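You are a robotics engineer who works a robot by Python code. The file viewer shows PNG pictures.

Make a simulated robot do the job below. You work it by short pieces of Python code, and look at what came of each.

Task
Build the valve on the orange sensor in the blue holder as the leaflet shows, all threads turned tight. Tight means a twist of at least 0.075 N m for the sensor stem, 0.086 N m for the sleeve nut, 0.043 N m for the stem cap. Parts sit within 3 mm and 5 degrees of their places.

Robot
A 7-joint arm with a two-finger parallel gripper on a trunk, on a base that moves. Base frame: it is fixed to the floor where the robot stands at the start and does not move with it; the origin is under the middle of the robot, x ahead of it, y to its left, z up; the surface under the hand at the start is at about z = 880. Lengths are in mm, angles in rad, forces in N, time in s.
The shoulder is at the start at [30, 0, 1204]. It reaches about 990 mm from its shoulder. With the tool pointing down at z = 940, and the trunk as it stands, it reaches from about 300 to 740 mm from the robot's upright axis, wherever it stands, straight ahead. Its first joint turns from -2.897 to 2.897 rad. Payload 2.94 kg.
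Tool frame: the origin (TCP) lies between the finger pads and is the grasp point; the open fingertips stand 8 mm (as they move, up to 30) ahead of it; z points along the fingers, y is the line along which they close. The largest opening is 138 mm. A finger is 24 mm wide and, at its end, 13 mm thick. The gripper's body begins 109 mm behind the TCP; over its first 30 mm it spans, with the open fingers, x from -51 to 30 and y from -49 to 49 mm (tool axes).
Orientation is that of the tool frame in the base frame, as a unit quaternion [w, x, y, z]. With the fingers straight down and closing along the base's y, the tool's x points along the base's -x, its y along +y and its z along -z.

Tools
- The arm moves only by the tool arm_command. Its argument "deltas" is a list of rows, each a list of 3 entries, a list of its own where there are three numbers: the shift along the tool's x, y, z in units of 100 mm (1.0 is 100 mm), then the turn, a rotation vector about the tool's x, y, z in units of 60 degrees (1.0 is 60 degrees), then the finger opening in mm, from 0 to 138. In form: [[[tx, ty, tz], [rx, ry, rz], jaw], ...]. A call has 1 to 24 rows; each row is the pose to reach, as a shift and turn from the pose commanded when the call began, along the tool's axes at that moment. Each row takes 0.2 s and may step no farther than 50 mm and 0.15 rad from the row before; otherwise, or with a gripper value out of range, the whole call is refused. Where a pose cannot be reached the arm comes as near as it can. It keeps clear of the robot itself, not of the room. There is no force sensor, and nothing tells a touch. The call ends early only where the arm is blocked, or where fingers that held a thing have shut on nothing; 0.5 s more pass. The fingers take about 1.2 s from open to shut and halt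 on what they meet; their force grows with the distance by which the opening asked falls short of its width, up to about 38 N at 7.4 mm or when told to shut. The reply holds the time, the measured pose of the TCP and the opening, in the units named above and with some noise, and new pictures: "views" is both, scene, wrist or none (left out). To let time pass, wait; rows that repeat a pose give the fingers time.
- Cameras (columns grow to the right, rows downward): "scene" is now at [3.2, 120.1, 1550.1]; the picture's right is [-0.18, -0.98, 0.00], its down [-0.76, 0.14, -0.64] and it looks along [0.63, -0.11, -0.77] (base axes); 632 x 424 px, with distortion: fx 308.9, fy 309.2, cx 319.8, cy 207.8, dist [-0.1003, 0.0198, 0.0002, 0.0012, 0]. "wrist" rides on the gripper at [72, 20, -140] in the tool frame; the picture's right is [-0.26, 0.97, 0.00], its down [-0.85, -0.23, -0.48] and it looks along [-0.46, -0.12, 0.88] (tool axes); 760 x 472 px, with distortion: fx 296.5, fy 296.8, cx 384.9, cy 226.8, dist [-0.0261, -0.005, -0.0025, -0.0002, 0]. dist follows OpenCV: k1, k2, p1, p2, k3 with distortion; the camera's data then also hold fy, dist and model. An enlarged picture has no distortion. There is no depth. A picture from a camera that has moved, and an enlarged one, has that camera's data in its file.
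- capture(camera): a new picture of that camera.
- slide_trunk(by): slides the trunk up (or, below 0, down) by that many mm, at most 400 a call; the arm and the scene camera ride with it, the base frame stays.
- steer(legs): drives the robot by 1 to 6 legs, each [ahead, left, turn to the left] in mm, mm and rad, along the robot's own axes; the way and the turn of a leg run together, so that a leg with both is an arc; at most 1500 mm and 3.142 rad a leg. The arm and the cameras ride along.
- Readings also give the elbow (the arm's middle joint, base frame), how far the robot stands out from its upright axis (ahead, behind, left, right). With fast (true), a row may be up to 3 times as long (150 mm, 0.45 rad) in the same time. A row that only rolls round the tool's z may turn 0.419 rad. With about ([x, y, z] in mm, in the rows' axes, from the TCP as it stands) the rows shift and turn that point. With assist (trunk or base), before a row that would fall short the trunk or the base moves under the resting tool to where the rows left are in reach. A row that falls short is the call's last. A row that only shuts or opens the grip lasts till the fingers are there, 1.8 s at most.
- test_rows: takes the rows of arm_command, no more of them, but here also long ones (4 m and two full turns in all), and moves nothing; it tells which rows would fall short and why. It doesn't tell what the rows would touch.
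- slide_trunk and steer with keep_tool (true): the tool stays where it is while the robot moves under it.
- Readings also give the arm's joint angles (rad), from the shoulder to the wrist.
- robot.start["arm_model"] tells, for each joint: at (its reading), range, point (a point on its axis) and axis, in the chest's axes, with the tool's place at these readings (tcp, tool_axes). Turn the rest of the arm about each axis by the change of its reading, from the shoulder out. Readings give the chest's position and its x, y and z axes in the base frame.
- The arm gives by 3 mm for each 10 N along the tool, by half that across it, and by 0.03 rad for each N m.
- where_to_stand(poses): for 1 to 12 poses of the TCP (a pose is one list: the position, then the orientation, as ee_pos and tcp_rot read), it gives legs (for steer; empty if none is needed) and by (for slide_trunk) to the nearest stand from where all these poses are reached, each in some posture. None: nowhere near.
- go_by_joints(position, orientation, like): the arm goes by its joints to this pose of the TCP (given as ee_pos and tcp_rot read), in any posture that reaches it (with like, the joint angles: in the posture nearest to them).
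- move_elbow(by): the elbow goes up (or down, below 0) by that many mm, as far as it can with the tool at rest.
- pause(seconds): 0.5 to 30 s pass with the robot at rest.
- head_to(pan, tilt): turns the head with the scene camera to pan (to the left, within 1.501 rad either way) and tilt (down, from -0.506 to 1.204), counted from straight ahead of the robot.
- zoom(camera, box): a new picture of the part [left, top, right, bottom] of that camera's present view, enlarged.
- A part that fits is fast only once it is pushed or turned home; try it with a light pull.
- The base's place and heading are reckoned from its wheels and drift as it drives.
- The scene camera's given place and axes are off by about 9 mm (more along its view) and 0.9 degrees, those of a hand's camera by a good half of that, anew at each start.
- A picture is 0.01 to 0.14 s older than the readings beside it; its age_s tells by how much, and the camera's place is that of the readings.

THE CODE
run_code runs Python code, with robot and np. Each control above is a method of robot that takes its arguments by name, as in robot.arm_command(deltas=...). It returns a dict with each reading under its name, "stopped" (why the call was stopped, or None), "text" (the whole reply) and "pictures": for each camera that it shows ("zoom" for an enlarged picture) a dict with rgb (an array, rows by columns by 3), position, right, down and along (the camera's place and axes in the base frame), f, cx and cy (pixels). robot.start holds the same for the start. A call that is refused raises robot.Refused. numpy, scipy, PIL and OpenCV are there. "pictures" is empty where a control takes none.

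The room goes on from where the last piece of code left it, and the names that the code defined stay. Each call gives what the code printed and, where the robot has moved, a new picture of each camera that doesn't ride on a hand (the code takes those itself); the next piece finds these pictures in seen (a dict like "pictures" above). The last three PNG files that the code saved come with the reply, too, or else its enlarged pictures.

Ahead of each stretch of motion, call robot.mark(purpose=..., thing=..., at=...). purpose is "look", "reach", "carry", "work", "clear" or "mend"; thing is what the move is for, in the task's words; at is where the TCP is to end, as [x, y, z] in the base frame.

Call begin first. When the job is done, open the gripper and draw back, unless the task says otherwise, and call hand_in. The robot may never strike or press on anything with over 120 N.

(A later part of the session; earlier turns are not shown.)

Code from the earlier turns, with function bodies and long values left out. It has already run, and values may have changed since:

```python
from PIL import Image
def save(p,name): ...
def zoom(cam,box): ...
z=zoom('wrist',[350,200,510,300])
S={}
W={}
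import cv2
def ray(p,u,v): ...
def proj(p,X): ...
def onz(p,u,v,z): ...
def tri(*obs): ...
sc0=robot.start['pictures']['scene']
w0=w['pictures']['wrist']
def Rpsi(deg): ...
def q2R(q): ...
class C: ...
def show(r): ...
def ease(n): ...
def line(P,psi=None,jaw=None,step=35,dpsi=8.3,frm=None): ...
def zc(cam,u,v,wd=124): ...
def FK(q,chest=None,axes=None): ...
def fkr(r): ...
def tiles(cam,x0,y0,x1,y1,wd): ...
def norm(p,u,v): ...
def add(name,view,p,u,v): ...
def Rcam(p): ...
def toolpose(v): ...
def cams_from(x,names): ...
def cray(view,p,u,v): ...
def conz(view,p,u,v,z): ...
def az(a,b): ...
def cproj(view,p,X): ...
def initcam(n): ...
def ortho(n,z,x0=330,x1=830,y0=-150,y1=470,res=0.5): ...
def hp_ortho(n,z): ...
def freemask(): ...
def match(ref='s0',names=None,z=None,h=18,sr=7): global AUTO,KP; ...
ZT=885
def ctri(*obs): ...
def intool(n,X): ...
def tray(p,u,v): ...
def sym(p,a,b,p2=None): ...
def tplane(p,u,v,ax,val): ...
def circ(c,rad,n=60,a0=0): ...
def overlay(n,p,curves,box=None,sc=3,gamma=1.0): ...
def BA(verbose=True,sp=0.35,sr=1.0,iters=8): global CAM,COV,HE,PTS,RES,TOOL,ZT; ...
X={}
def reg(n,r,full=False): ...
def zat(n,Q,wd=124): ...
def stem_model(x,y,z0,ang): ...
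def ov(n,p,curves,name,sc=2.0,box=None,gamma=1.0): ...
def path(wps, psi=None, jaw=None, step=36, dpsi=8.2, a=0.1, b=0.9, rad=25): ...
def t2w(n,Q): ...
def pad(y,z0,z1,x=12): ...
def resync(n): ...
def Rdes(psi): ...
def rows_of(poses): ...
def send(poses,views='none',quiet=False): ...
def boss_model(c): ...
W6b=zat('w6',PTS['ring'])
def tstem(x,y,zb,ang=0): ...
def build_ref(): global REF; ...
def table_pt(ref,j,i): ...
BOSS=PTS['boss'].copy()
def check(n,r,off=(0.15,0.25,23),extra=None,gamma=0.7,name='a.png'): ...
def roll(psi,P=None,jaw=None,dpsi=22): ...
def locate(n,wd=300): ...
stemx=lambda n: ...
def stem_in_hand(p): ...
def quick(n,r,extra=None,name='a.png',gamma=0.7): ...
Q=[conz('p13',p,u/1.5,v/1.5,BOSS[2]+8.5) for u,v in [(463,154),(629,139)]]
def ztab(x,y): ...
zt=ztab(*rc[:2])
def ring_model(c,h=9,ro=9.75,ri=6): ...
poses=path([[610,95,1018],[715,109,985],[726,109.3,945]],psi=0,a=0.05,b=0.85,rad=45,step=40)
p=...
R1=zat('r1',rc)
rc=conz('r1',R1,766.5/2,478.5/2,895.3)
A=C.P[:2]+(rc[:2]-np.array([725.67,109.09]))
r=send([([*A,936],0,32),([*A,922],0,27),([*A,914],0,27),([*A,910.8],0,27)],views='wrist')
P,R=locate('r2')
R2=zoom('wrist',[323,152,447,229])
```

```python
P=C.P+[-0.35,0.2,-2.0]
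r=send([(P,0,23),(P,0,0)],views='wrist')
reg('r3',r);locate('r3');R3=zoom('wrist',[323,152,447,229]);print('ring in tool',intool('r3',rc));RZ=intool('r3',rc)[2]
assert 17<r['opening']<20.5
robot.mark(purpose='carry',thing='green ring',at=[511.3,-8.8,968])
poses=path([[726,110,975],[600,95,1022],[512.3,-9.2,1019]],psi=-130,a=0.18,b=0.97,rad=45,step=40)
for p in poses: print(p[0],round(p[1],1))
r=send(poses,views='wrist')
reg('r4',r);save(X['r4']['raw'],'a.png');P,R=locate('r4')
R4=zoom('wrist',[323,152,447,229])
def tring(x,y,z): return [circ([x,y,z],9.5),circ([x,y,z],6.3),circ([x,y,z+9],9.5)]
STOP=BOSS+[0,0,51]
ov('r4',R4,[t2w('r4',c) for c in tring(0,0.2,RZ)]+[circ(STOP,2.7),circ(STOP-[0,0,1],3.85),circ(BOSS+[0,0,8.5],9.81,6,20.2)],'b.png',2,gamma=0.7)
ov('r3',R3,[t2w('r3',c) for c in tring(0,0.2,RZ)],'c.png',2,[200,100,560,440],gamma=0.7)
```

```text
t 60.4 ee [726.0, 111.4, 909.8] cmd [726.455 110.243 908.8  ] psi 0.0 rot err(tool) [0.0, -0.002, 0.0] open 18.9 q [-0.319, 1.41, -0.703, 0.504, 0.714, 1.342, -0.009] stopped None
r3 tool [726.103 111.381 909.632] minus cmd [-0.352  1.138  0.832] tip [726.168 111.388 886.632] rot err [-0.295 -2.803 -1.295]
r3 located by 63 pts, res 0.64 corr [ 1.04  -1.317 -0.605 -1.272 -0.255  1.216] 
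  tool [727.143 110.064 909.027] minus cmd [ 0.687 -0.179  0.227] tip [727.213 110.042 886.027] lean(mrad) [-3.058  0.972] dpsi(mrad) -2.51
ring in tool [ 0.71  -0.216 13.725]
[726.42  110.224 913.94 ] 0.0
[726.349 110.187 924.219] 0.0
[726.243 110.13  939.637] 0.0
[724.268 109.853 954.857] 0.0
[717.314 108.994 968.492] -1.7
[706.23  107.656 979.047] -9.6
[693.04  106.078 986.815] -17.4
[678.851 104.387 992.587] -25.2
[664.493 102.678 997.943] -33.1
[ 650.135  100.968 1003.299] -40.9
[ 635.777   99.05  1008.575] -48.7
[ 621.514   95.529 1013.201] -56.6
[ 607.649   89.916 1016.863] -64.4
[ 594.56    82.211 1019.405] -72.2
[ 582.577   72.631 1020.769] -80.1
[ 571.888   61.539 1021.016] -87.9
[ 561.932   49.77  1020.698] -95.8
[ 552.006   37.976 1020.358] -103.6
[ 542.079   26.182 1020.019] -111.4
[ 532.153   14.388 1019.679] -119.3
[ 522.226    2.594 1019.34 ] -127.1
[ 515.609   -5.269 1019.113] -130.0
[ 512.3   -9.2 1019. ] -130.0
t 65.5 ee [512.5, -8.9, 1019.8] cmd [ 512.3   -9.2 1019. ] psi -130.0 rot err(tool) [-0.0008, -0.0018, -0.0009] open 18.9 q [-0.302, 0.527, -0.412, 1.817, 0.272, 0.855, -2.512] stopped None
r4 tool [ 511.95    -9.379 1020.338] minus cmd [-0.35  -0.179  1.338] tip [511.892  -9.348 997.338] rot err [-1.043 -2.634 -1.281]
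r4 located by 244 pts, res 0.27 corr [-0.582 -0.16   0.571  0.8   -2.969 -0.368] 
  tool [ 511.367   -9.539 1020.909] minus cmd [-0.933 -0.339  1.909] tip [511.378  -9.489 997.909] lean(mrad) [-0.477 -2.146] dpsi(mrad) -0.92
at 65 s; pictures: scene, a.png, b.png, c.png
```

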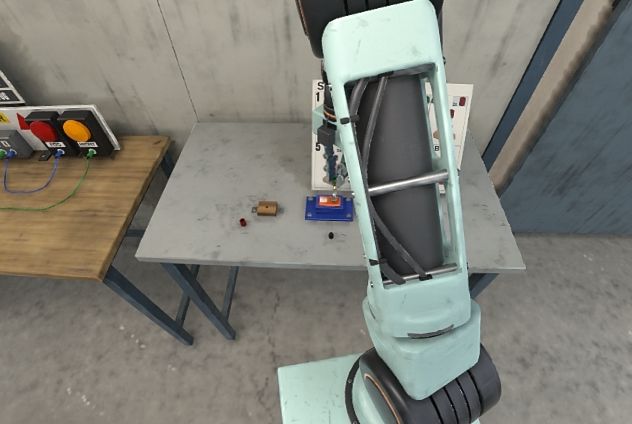

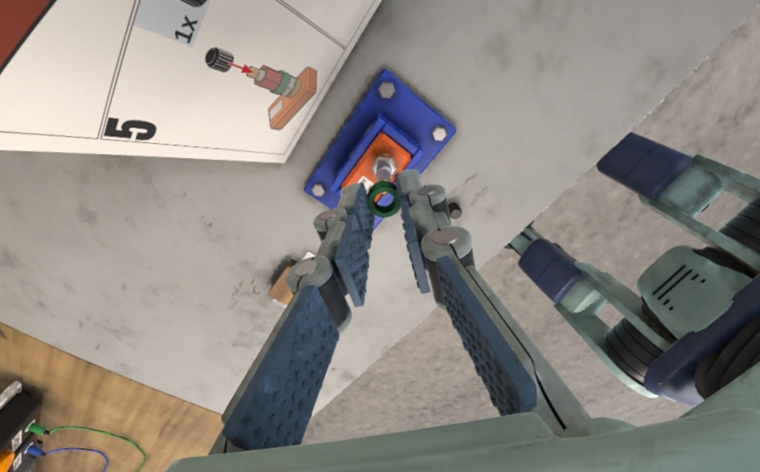

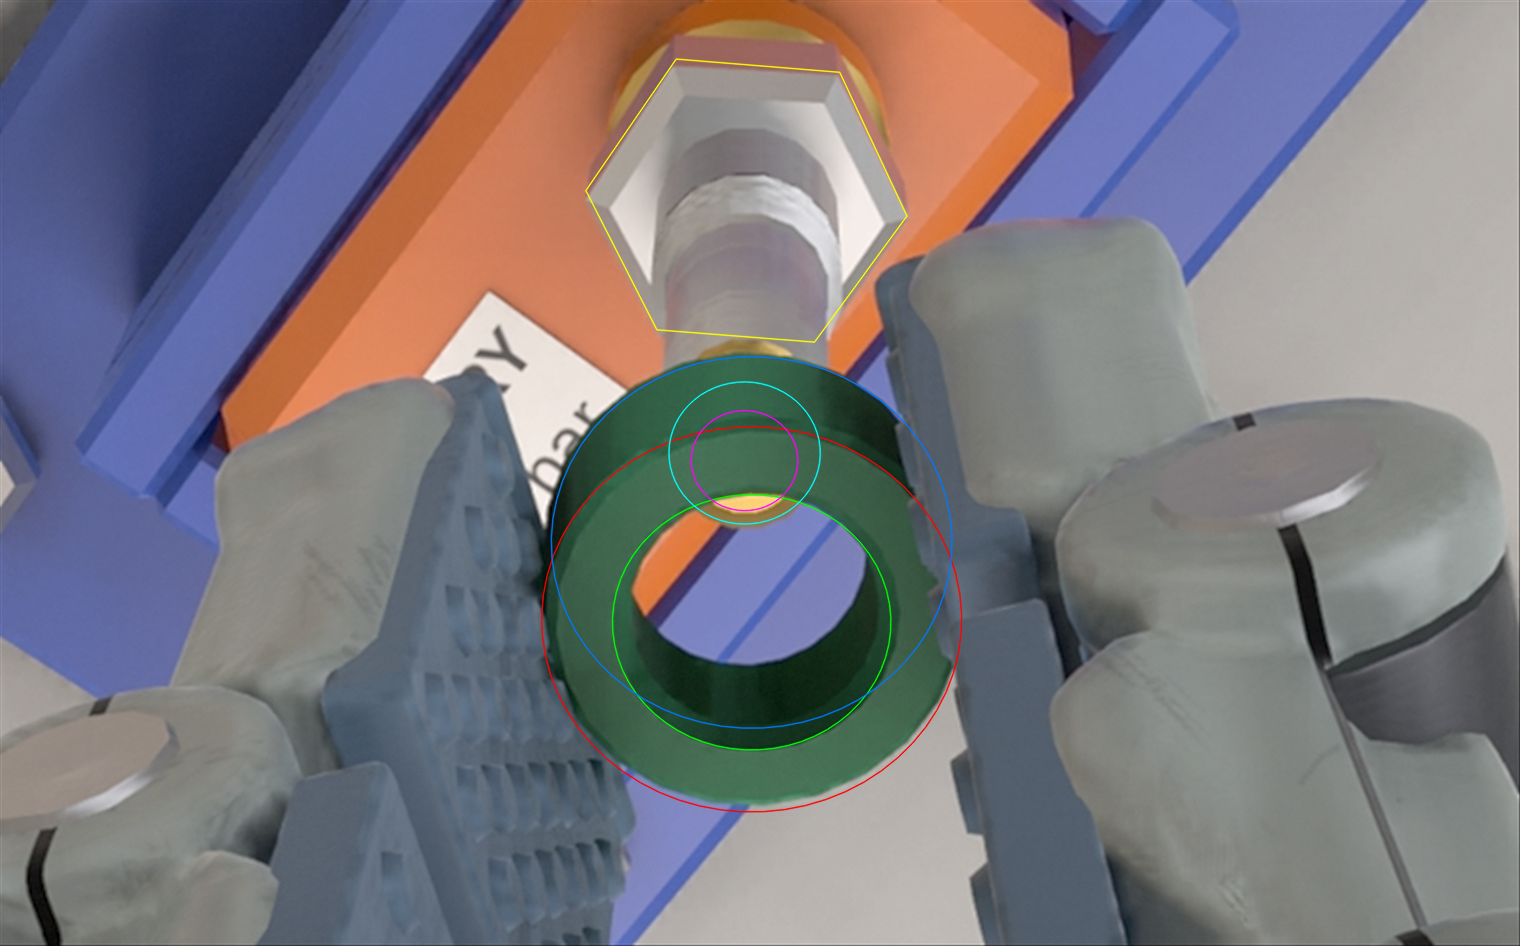

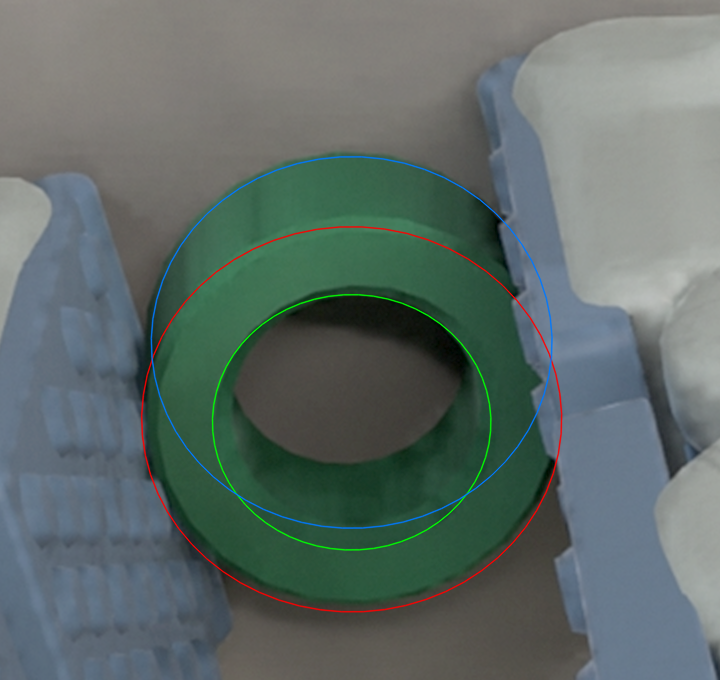

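```python
A=np.array([512.3,-8.4])
r=send([([*A,1014],-130,0),([*A,1006],-130,0),([*A,1000.5],-130,0)],views='wrist')
ringx=lambda n:[t2w(n,c) for c in tring(0.2,0.2,RZ)[:2]]+[circ(STOP,2.7)]
BOX=[323,164,447,241]
check('r5',r,off=(0.2,0.2,RZ+9),extra=ringx)
```

```text
t 66.5 ee [511.9, -7.5, 1002.4] cmd [ 512.3   -8.4 1000.5] psi -130.0 rot err(tool) [-0.0008, -0.0018, 0.001] open 18.9 q [-0.29, 0.56, -0.394, 1.826, 0.286, 0.813, -2.52] stopped None
r5 tool [ 512.31    -8.441 1001.967] minus cmd [ 0.01  -0.041  1.467] tip [512.257  -8.424 978.967] rot err [-1.279 -2.028 -1.3  ]
r5 located by 238 pts, res 0.29 corr [ 0.081 -0.552 -0.289  0.313 -1.209 -1.347] 
  tool [ 512.391   -8.992 1001.677] minus cmd [ 0.091 -0.592  1.177] tip [512.366  -8.968 978.677] lean(mrad) [ 1.074 -1.045] dpsi(mrad) 0.05
  part - boss [ 1.068 -0.431 44.656]
at 66 s; pictures: scene, a.png
```

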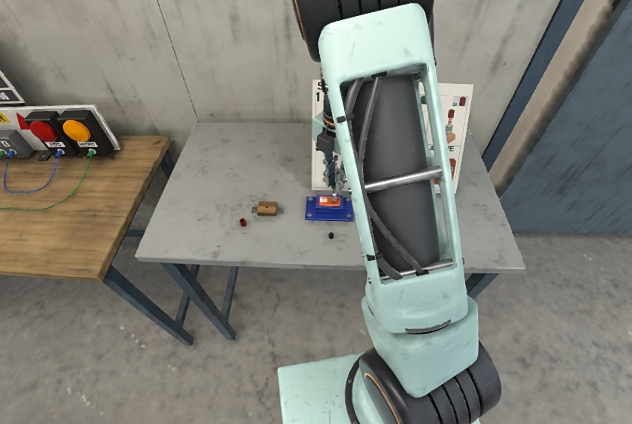

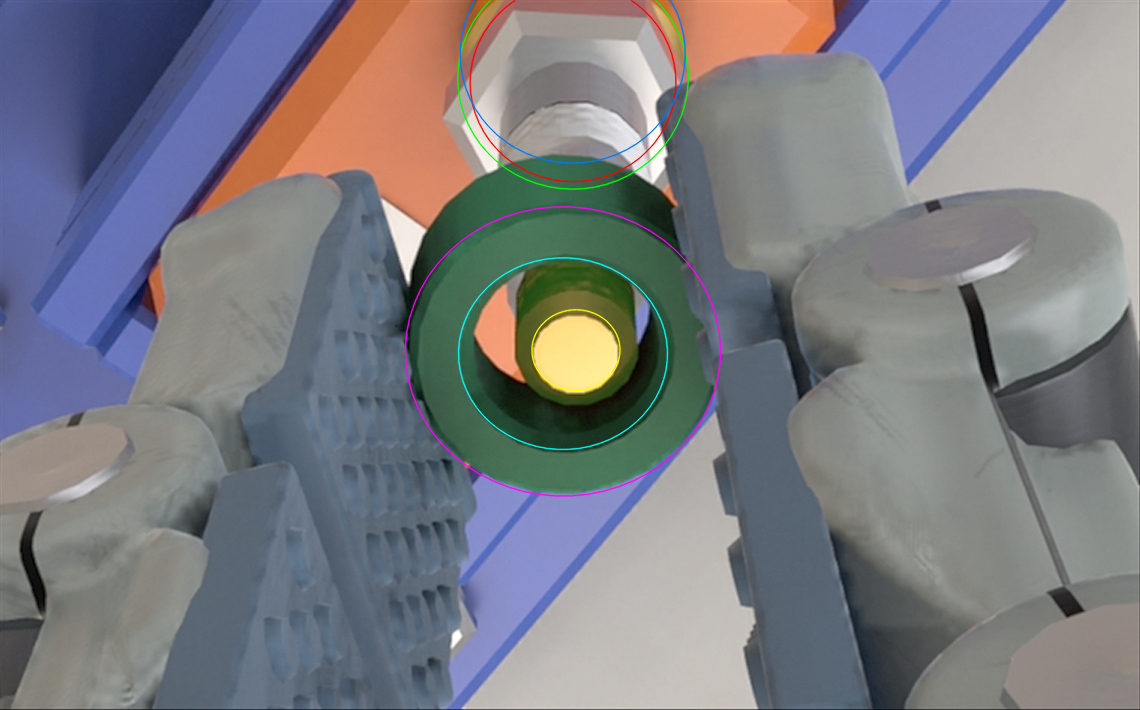

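```python
A=np.array([511.2,-7.95])
r=send([([*A,999.5],-130,0),([*A,996],-130,0),([*A,990],-130,0),([*A,985.5],-130,0),([*A,983],-130,0)],views='wrist')
check('r6',r,off=(0.2,0.2,RZ+9),extra=ringx)
```

```text
t 67.7 ee [511.9, -8.6, 983.7] cmd [511.2   -7.95 983.  ] psi -130.0 rot err(tool) [-0.0008, -0.0018, 0.001] open 18.9 q [-0.3, 0.595, -0.407, 1.838, 0.325, 0.777, -2.546] stopped None
r6 tool [511.746  -8.096 983.372] minus cmd [ 0.546 -0.146  0.372] tip [511.694  -8.066 960.372] rot err [-0.875 -2.428  1.078]
r6 located by 227 pts, res 0.3 corr [-0.636  0.249  0.577 -0.001 -0.467  0.611] 
  tool [511.109  -7.846 983.949] minus cmd [-0.091  0.104  0.949] tip [511.069  -7.817 960.949] lean(mrad) [ 1.764 -1.297] dpsi(mrad) 0.47
  part - boss [-0.23   0.72  26.928]
at 68 s; pictures: scene, a.png
```

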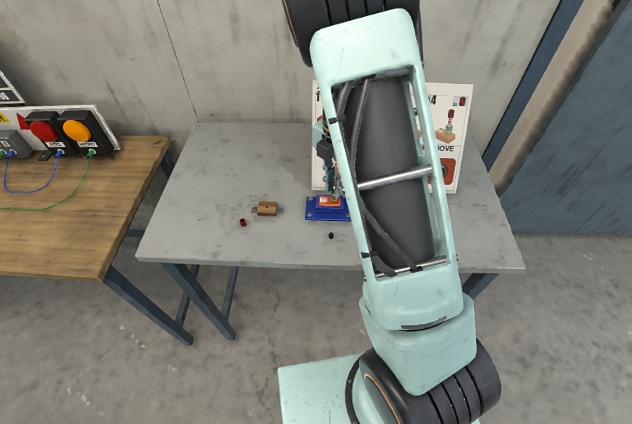

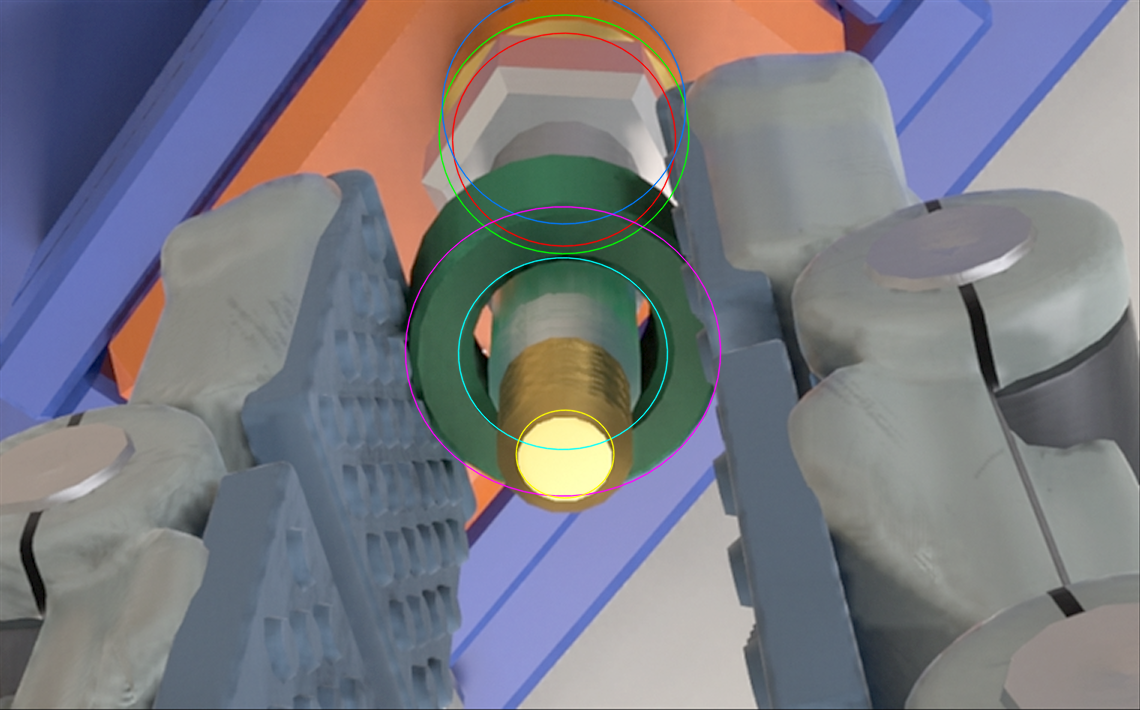

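```python
robot.mark(purpose='work',thing='green ring',at=[511.2,-8.5,967])
A=np.array([511.25,-8.35])
r=send([([*A,981.5],-130,0),([*A,979.5],-130,0),([*A,977],-130,0),([*A,975],-130,0)],views='wrist')
check('r7',r,off=(0.2,0.2,RZ+9),extra=ringx)
```

```text
t 69.0 ee [511.9, -7.1, 975.5] cmd [511.25  -8.35 975.  ] psi -130.0 rot err(tool) [-0.0008, -0.0018, 0.001] open 18.9 q [-0.293, 0.607, -0.398, 1.845, 0.33, 0.756, -2.552] stopped None
r7 tool [511.151  -7.704 975.506] minus cmd [-0.099  0.646  0.506] tip [511.106  -7.687 952.506] rot err [-1.031 -1.822  0.38 ]
r7 located by 220 pts, res 0.32 corr [-0.575 -0.12   0.312  0.225 -2.032 -0.081] 
  tool [510.576  -7.824 975.817] minus cmd [-0.674  0.526  0.817] tip [510.578  -7.802 952.817] lean(mrad) [-0.072 -0.958] dpsi(mrad) 0.46
  part - boss [-0.721  0.735 18.796]
at 69 s; pictures: scene, a.png
```

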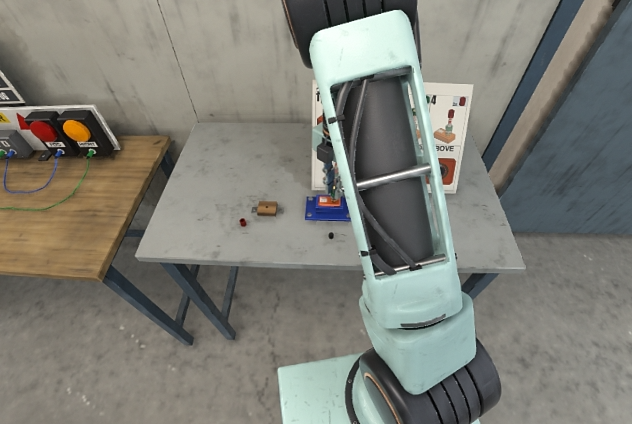

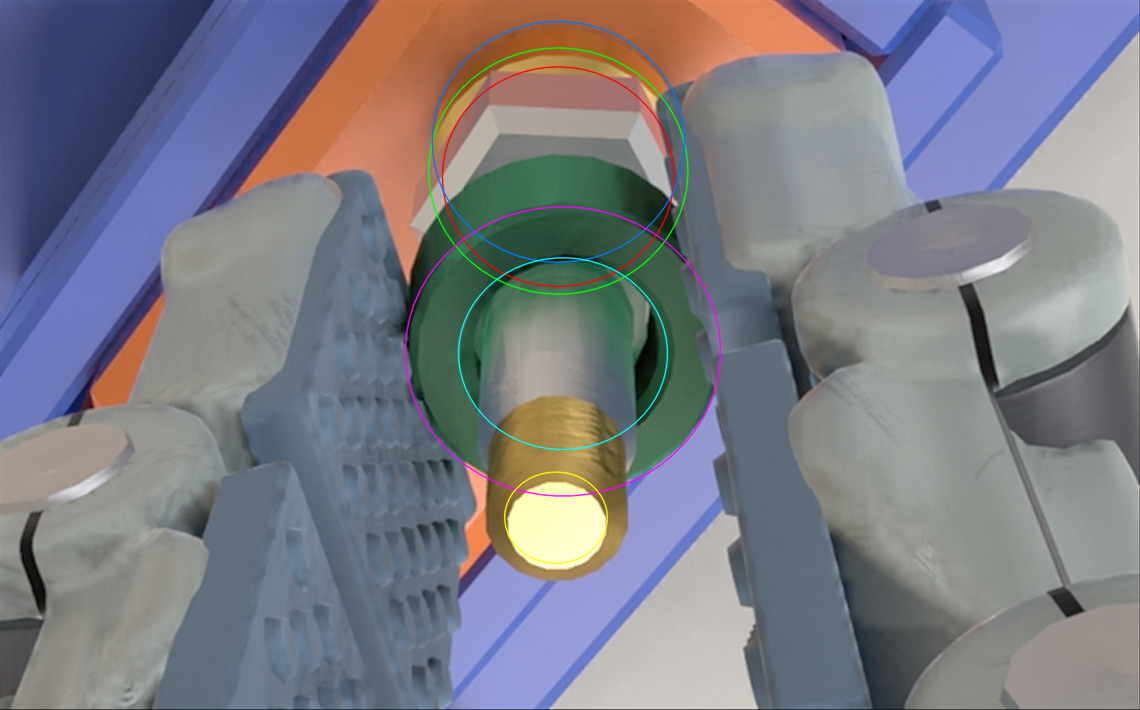

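```python
A=np.array([511.7,-8.8])
r=send([([*A,972],-130,0),([*A,968.5],-130,0),([*A,965.5],-130,0),([*A,963],-130,0)],views='wrist')
check('r8',r,off=(0.2,0.2,RZ+9),extra=ringx)
S11=zc('scene',332,190,60);ov('s0',S11,[],'b.png',3,[180,100,480,400])
```

```text
t 70.0 ee [511.2, -7.9, 966.8] cmd [511.7  -8.8 963. ] psi -130.0 rot err(tool) [0.0018, -0.0008, 0.001] open 18.9 q [-0.283, 0.625, -0.386, 1.845, 0.337, 0.738, -2.559] stopped None
r8 tool [510.692  -7.317 966.907] minus cmd [-1.008  1.483  3.907] tip [510.672  -7.261 943.907] rot err [ 0.912 -2.427  0.027]
r8 located by 218 pts, res 0.33 corr [ 0.007 -0.576  0.26   0.076 -0.932 -0.1  ] 
  tool [510.699  -7.893 967.167] minus cmd [-1.001  0.907  4.167] tip [510.701  -7.835 944.167] lean(mrad) [-0.071 -2.522] dpsi(mrad) 0.13
  part - boss [-0.597  0.702 10.145]
at 70 s; pictures: scene, a.png, b.png
```

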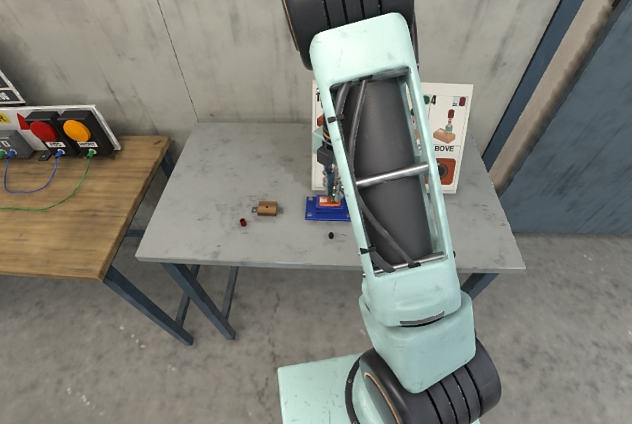

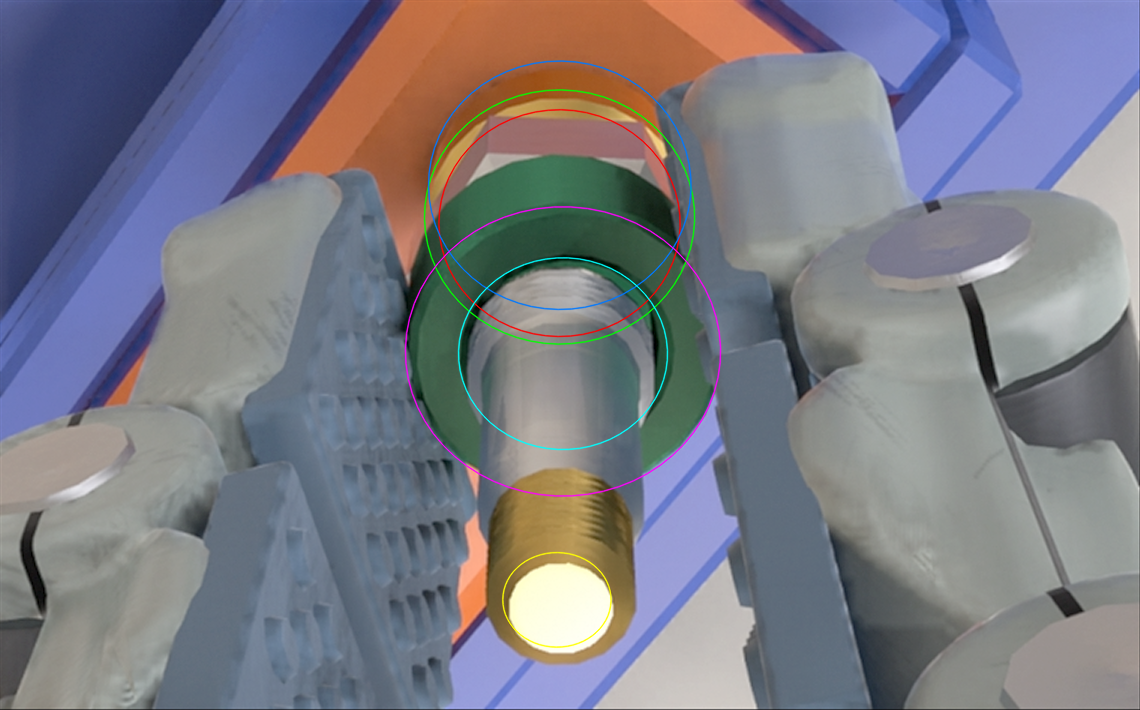

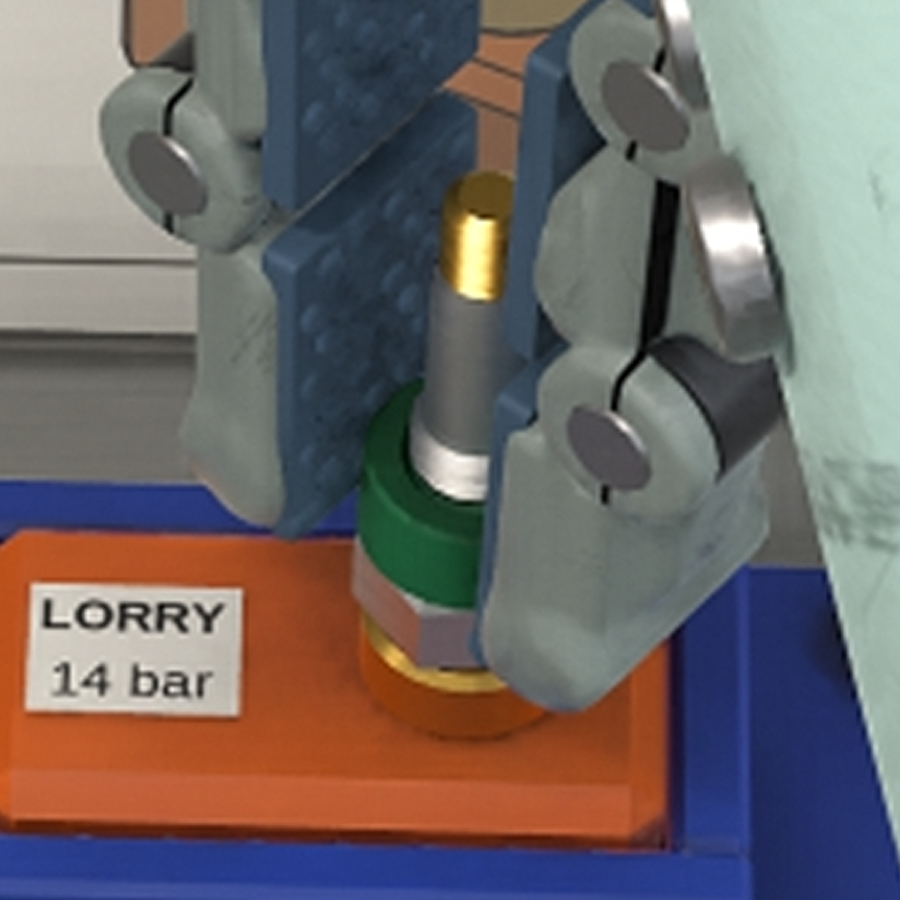

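```python
A=np.array([511.4,-8.5])
r=send([([*A,966],-130,0),([*A,968.3],-130,0)],views='wrist')
check('r9',r,off=(0.2,0.2,RZ+9),extra=ringx)
S12=zc('scene',332,190,60);ov('s0',S12,[],'b.png',3,[180,100,480,400])
```

```text
t 70.7 ee [511.3, -8.4, 969.0] cmd [511.4  -8.5 968.3] psi -130.0 rot err(tool) [-0.0008, -0.0018, 0.001] open 18.6 q [-0.283, 0.62, -0.386, 1.847, 0.333, 0.742, -2.557] stopped None
r9 tool [510.917  -8.718 968.884] minus cmd [-0.483 -0.218  0.584] tip [510.845  -8.689 945.884] rot err [-1.548 -2.972 -0.48 ]
r9 located by 216 pts, res 0.32 corr [-0.312 -0.247 -0.704  0.662 -2.368 -1.027] 
  tool [510.604  -8.965 968.18 ] minus cmd [-0.796 -0.465 -0.12 ] tip [510.587  -8.921 945.18 ] lean(mrad) [ 0.726 -1.945] dpsi(mrad) 0.54
  part - boss [-0.711 -0.384 11.158]
at 71 s; pictures: scene, a.png, b.png
```

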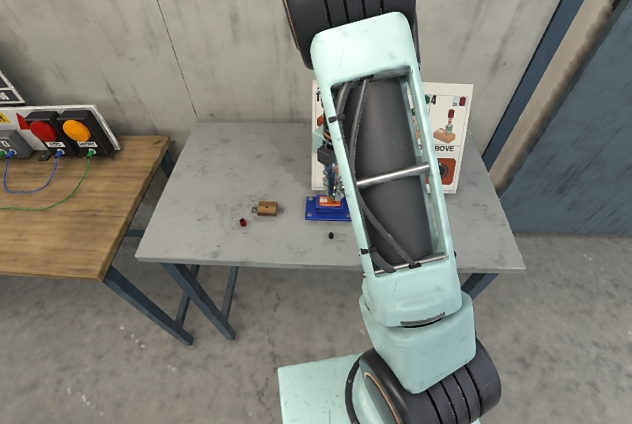

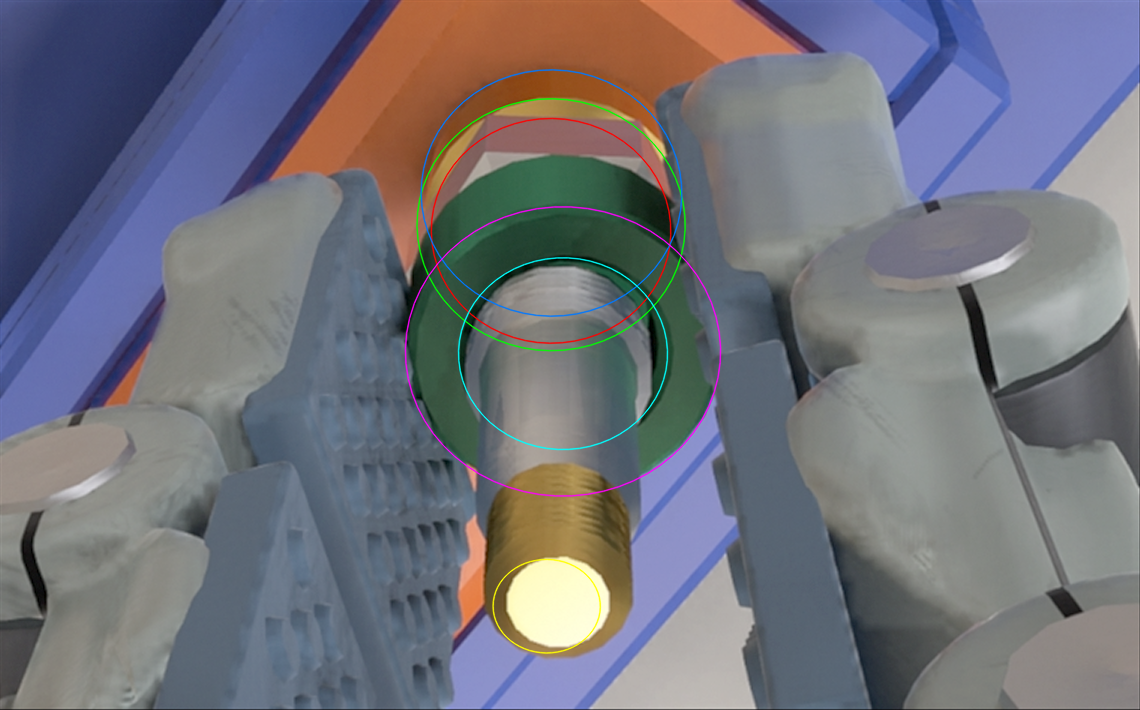

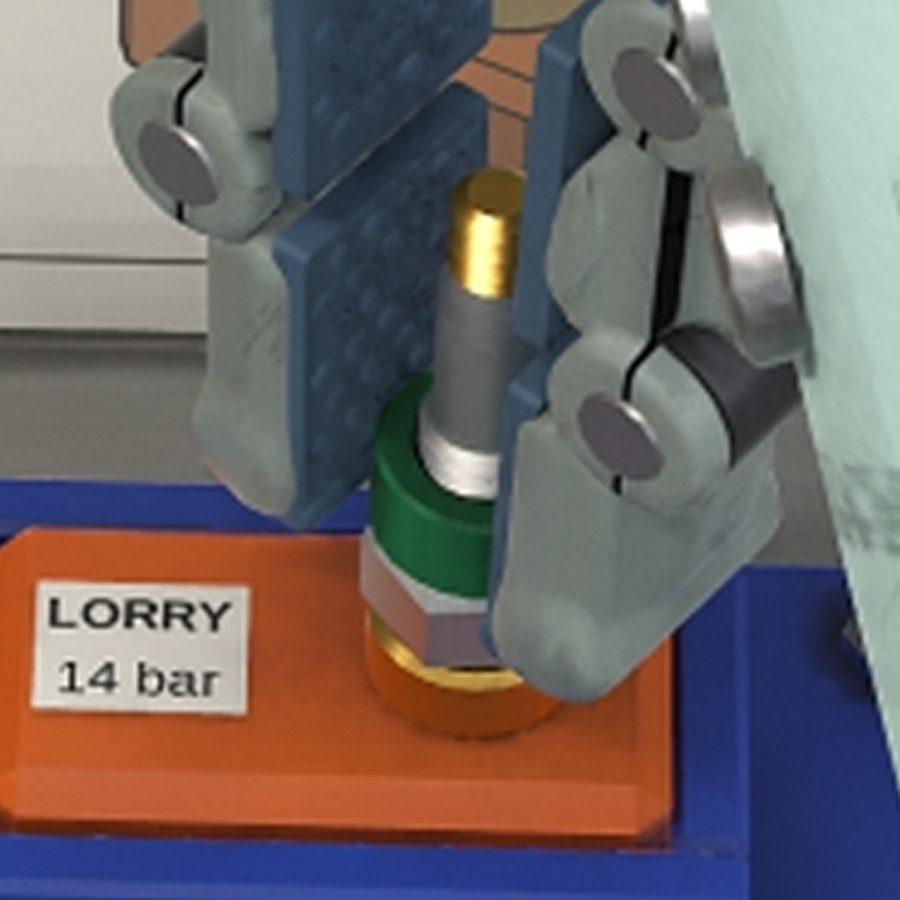

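```python
def full_model(c,g=0):
    c=np.array(c);return [circ(c+[0,0,1.5],9.81,6,20.2),circ(c+[0,0,8.5],9.81,6,20.2),circ(c+[0,0,10.5+g],9.5),circ(c+[0,0,18.5+g],9.5),circ(c+[0,0,24],5.6),circ(c+[0,0,-1],9)]
c0=BOSS+[-0.4,0.25,0.6]
a=overlay('s0',S11,full_model(c0),[280,210,380,360],7.0,0.7);b=overlay('s0',S11,[],[280,210,380,360],7.0,0.7);c=overlay('s0',S12,[],[280,210,380,360],7.0,0.7)
Image.fromarray(np.hstack([a,b,c])).save('a.png')
Image.fromarray(np.hstack([overlay('r8',X[n]['z'],[],[260,40,490,460],3.0,0.6) for n in ('r8','r9')])).save('b.png')
Image.fromarray(cv2.resize(z['rgb'][::-1,::-1][80:330,510:660],None,fx=4,fy=4,interpolation=cv2.INTER_CUBIC)).save('c.png')
```

```text
at 71 s; pictures: b.png, c.png
```

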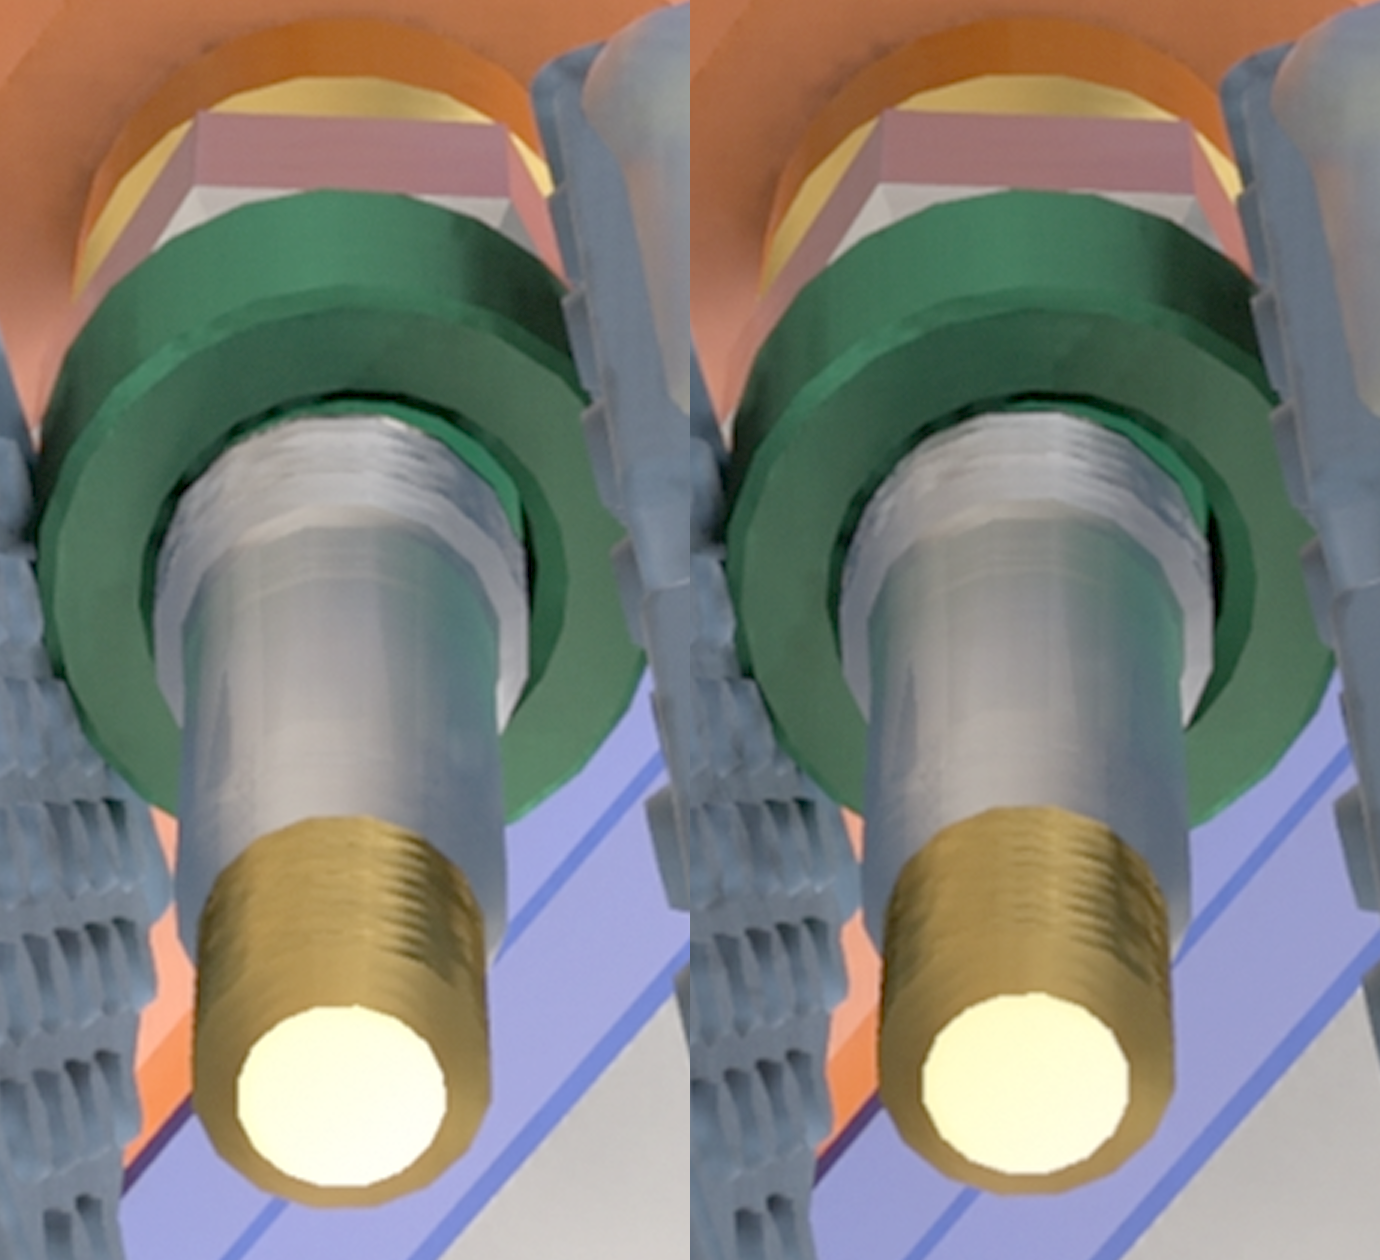

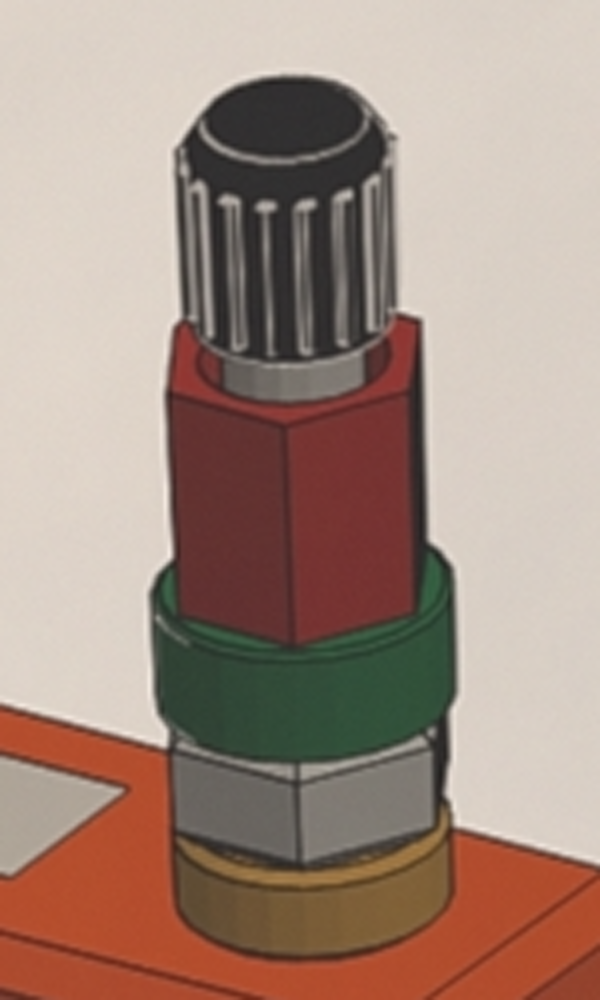

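View /workdir/runs/start0/a.png

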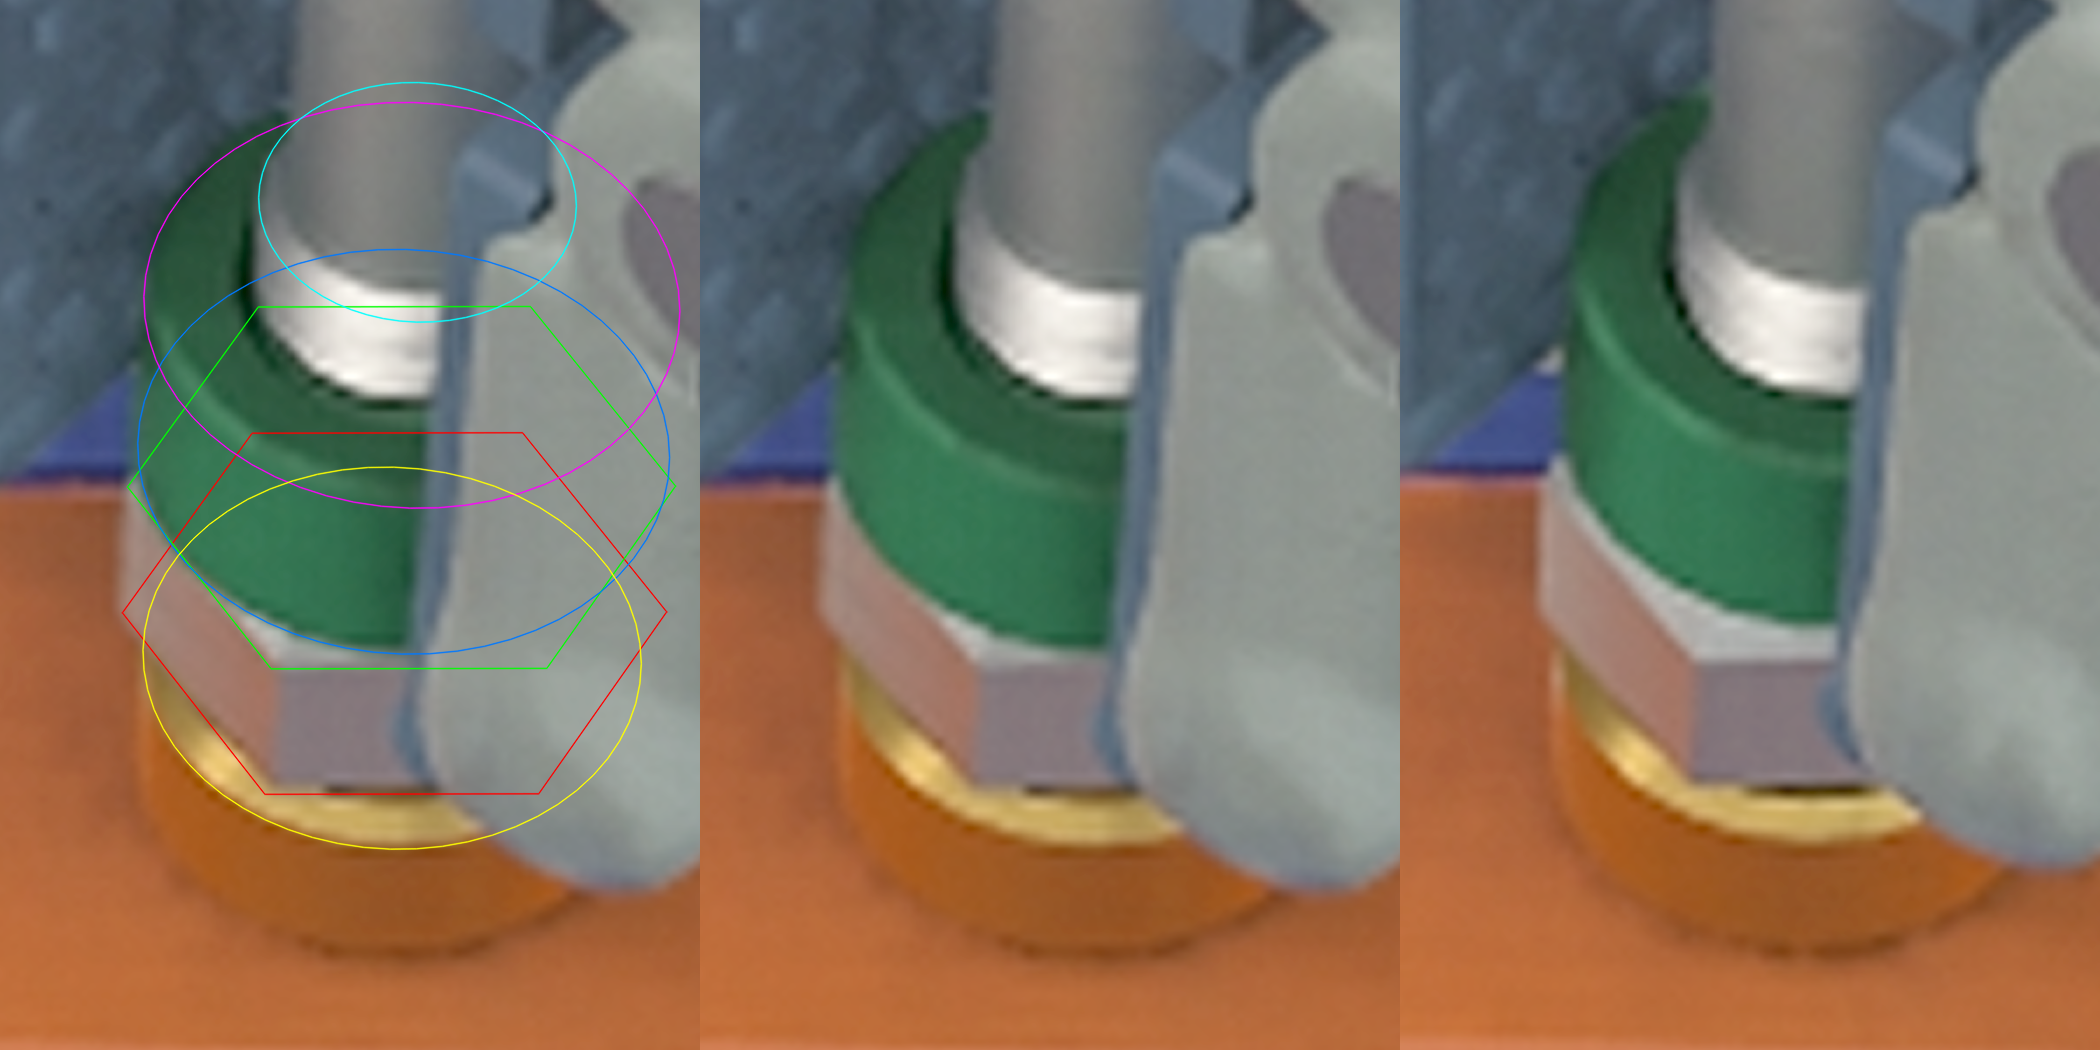

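```python
A=np.array([511.9,-8.7])
r=send([([*A,965],-130,0),([*A,962],-130,0)],views='wrist')
check('r10',r,off=(0.2,0.2,RZ+9),extra=ringx,name='c.png')
robot.mark(purpose='clear',thing='green ring',at=[512,-8,1018])
r=send([([*A,966.5],-130,0),([*A,967.5],-130,30),([*A,975],-130,30),([*A,992],-130,30),([*A,1009],-130,30),([*A,1018],-130,30)])
nc=PTS['nut'].copy()
robot.mark(purpose='reach',thing='sleeve nut',at=[503.6,239.7,913])
poses=path([[505,200,1005],[503.8,239.6,950]],psi=-140.3,a=0.1,b=0.8,rad=60,step=45)
r=send(poses,views='wrist')
reg('n1',r);locate('n1')
def nut_model(c,ang,h=18.4,af=15): c=np.array(c);return [circ(c,af/np.sqrt(3),6,ang),circ(c,6),circ(c-[0,0,h],af/np.sqrt(3),6,ang),circ(c-[0,0,h],6)]
N1=zat('n1',nc);ov('n1',N1,nut_model(nc,20.3),'a.png',3,[220,80,540,380],gamma=0.6);print(ztab(*nc[:2]))
S13=zc('scene',332,190,60);save(S13,'b.png')
```

```text
t 71.3 ee [510.5, -8.5, 967.5] cmd [511.9  -8.7 962. ] psi -130.0 rot err(tool) [-0.0018, 0.0008, 0.001] open 18.6 q [-0.283, 0.625, -0.386, 1.845, 0.332, 0.738, -2.553] stopped None
r10 tool [510.851  -8.56  966.948] minus cmd [-1.049  0.14   4.948] tip [510.804  -8.582 943.948] rot err [-2.191 -0.588  1.114]
r10 located by 217 pts, res 0.33 corr [-0.253 -0.065 -0.065  0.539 -0.836  0.27 ] 
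  tool [510.598  -8.625 966.883] minus cmd [-1.302  0.075  4.883] tip [510.57   -8.634 943.883] lean(mrad) [1.221 0.417] dpsi(mrad) 0.84
  part - boss [-0.728 -0.097  9.862]
t 73.0 ee [513.3, -6.4, 1018.7] cmd [ 511.9   -8.7 1018. ] psi -130.0 rot err(tool) [-0.0027, -0.001, 0.001] open 29.3 q [-0.304, 0.532, -0.408, 1.815, 0.271, 0.852, -2.503] stopped None
t 75.2 ee [503.6, 240.3, 948.1] cmd [503.8 239.6 950. ] psi -140.3 rot err(tool) [-0.0063, 0.0002, 0.0031] open 29.6 q [-0.682, 0.75, -0.293, 1.646, 0.279, 0.792, -2.182] stopped None
n1 tool [503.727 240.593 947.989] minus cmd [-0.073  0.993 -2.011] tip [503.639 240.494 924.99 ] rot err [-5.784 -0.203  2.358]
n1 located by 111 pts, res 0.36 corr [ 0.143  0.34  -0.121 -0.624  0.847 -1.   ] 
  tool [503.87  240.933 947.868] minus cmd [ 0.07   1.333 -2.132] tip [503.762 240.819 924.869] lean(mrad) [4.708 4.935] dpsi(mrad) 3.36
885.9527367079609
at 75 s; pictures: scene, c.png, a.png, b.png
```

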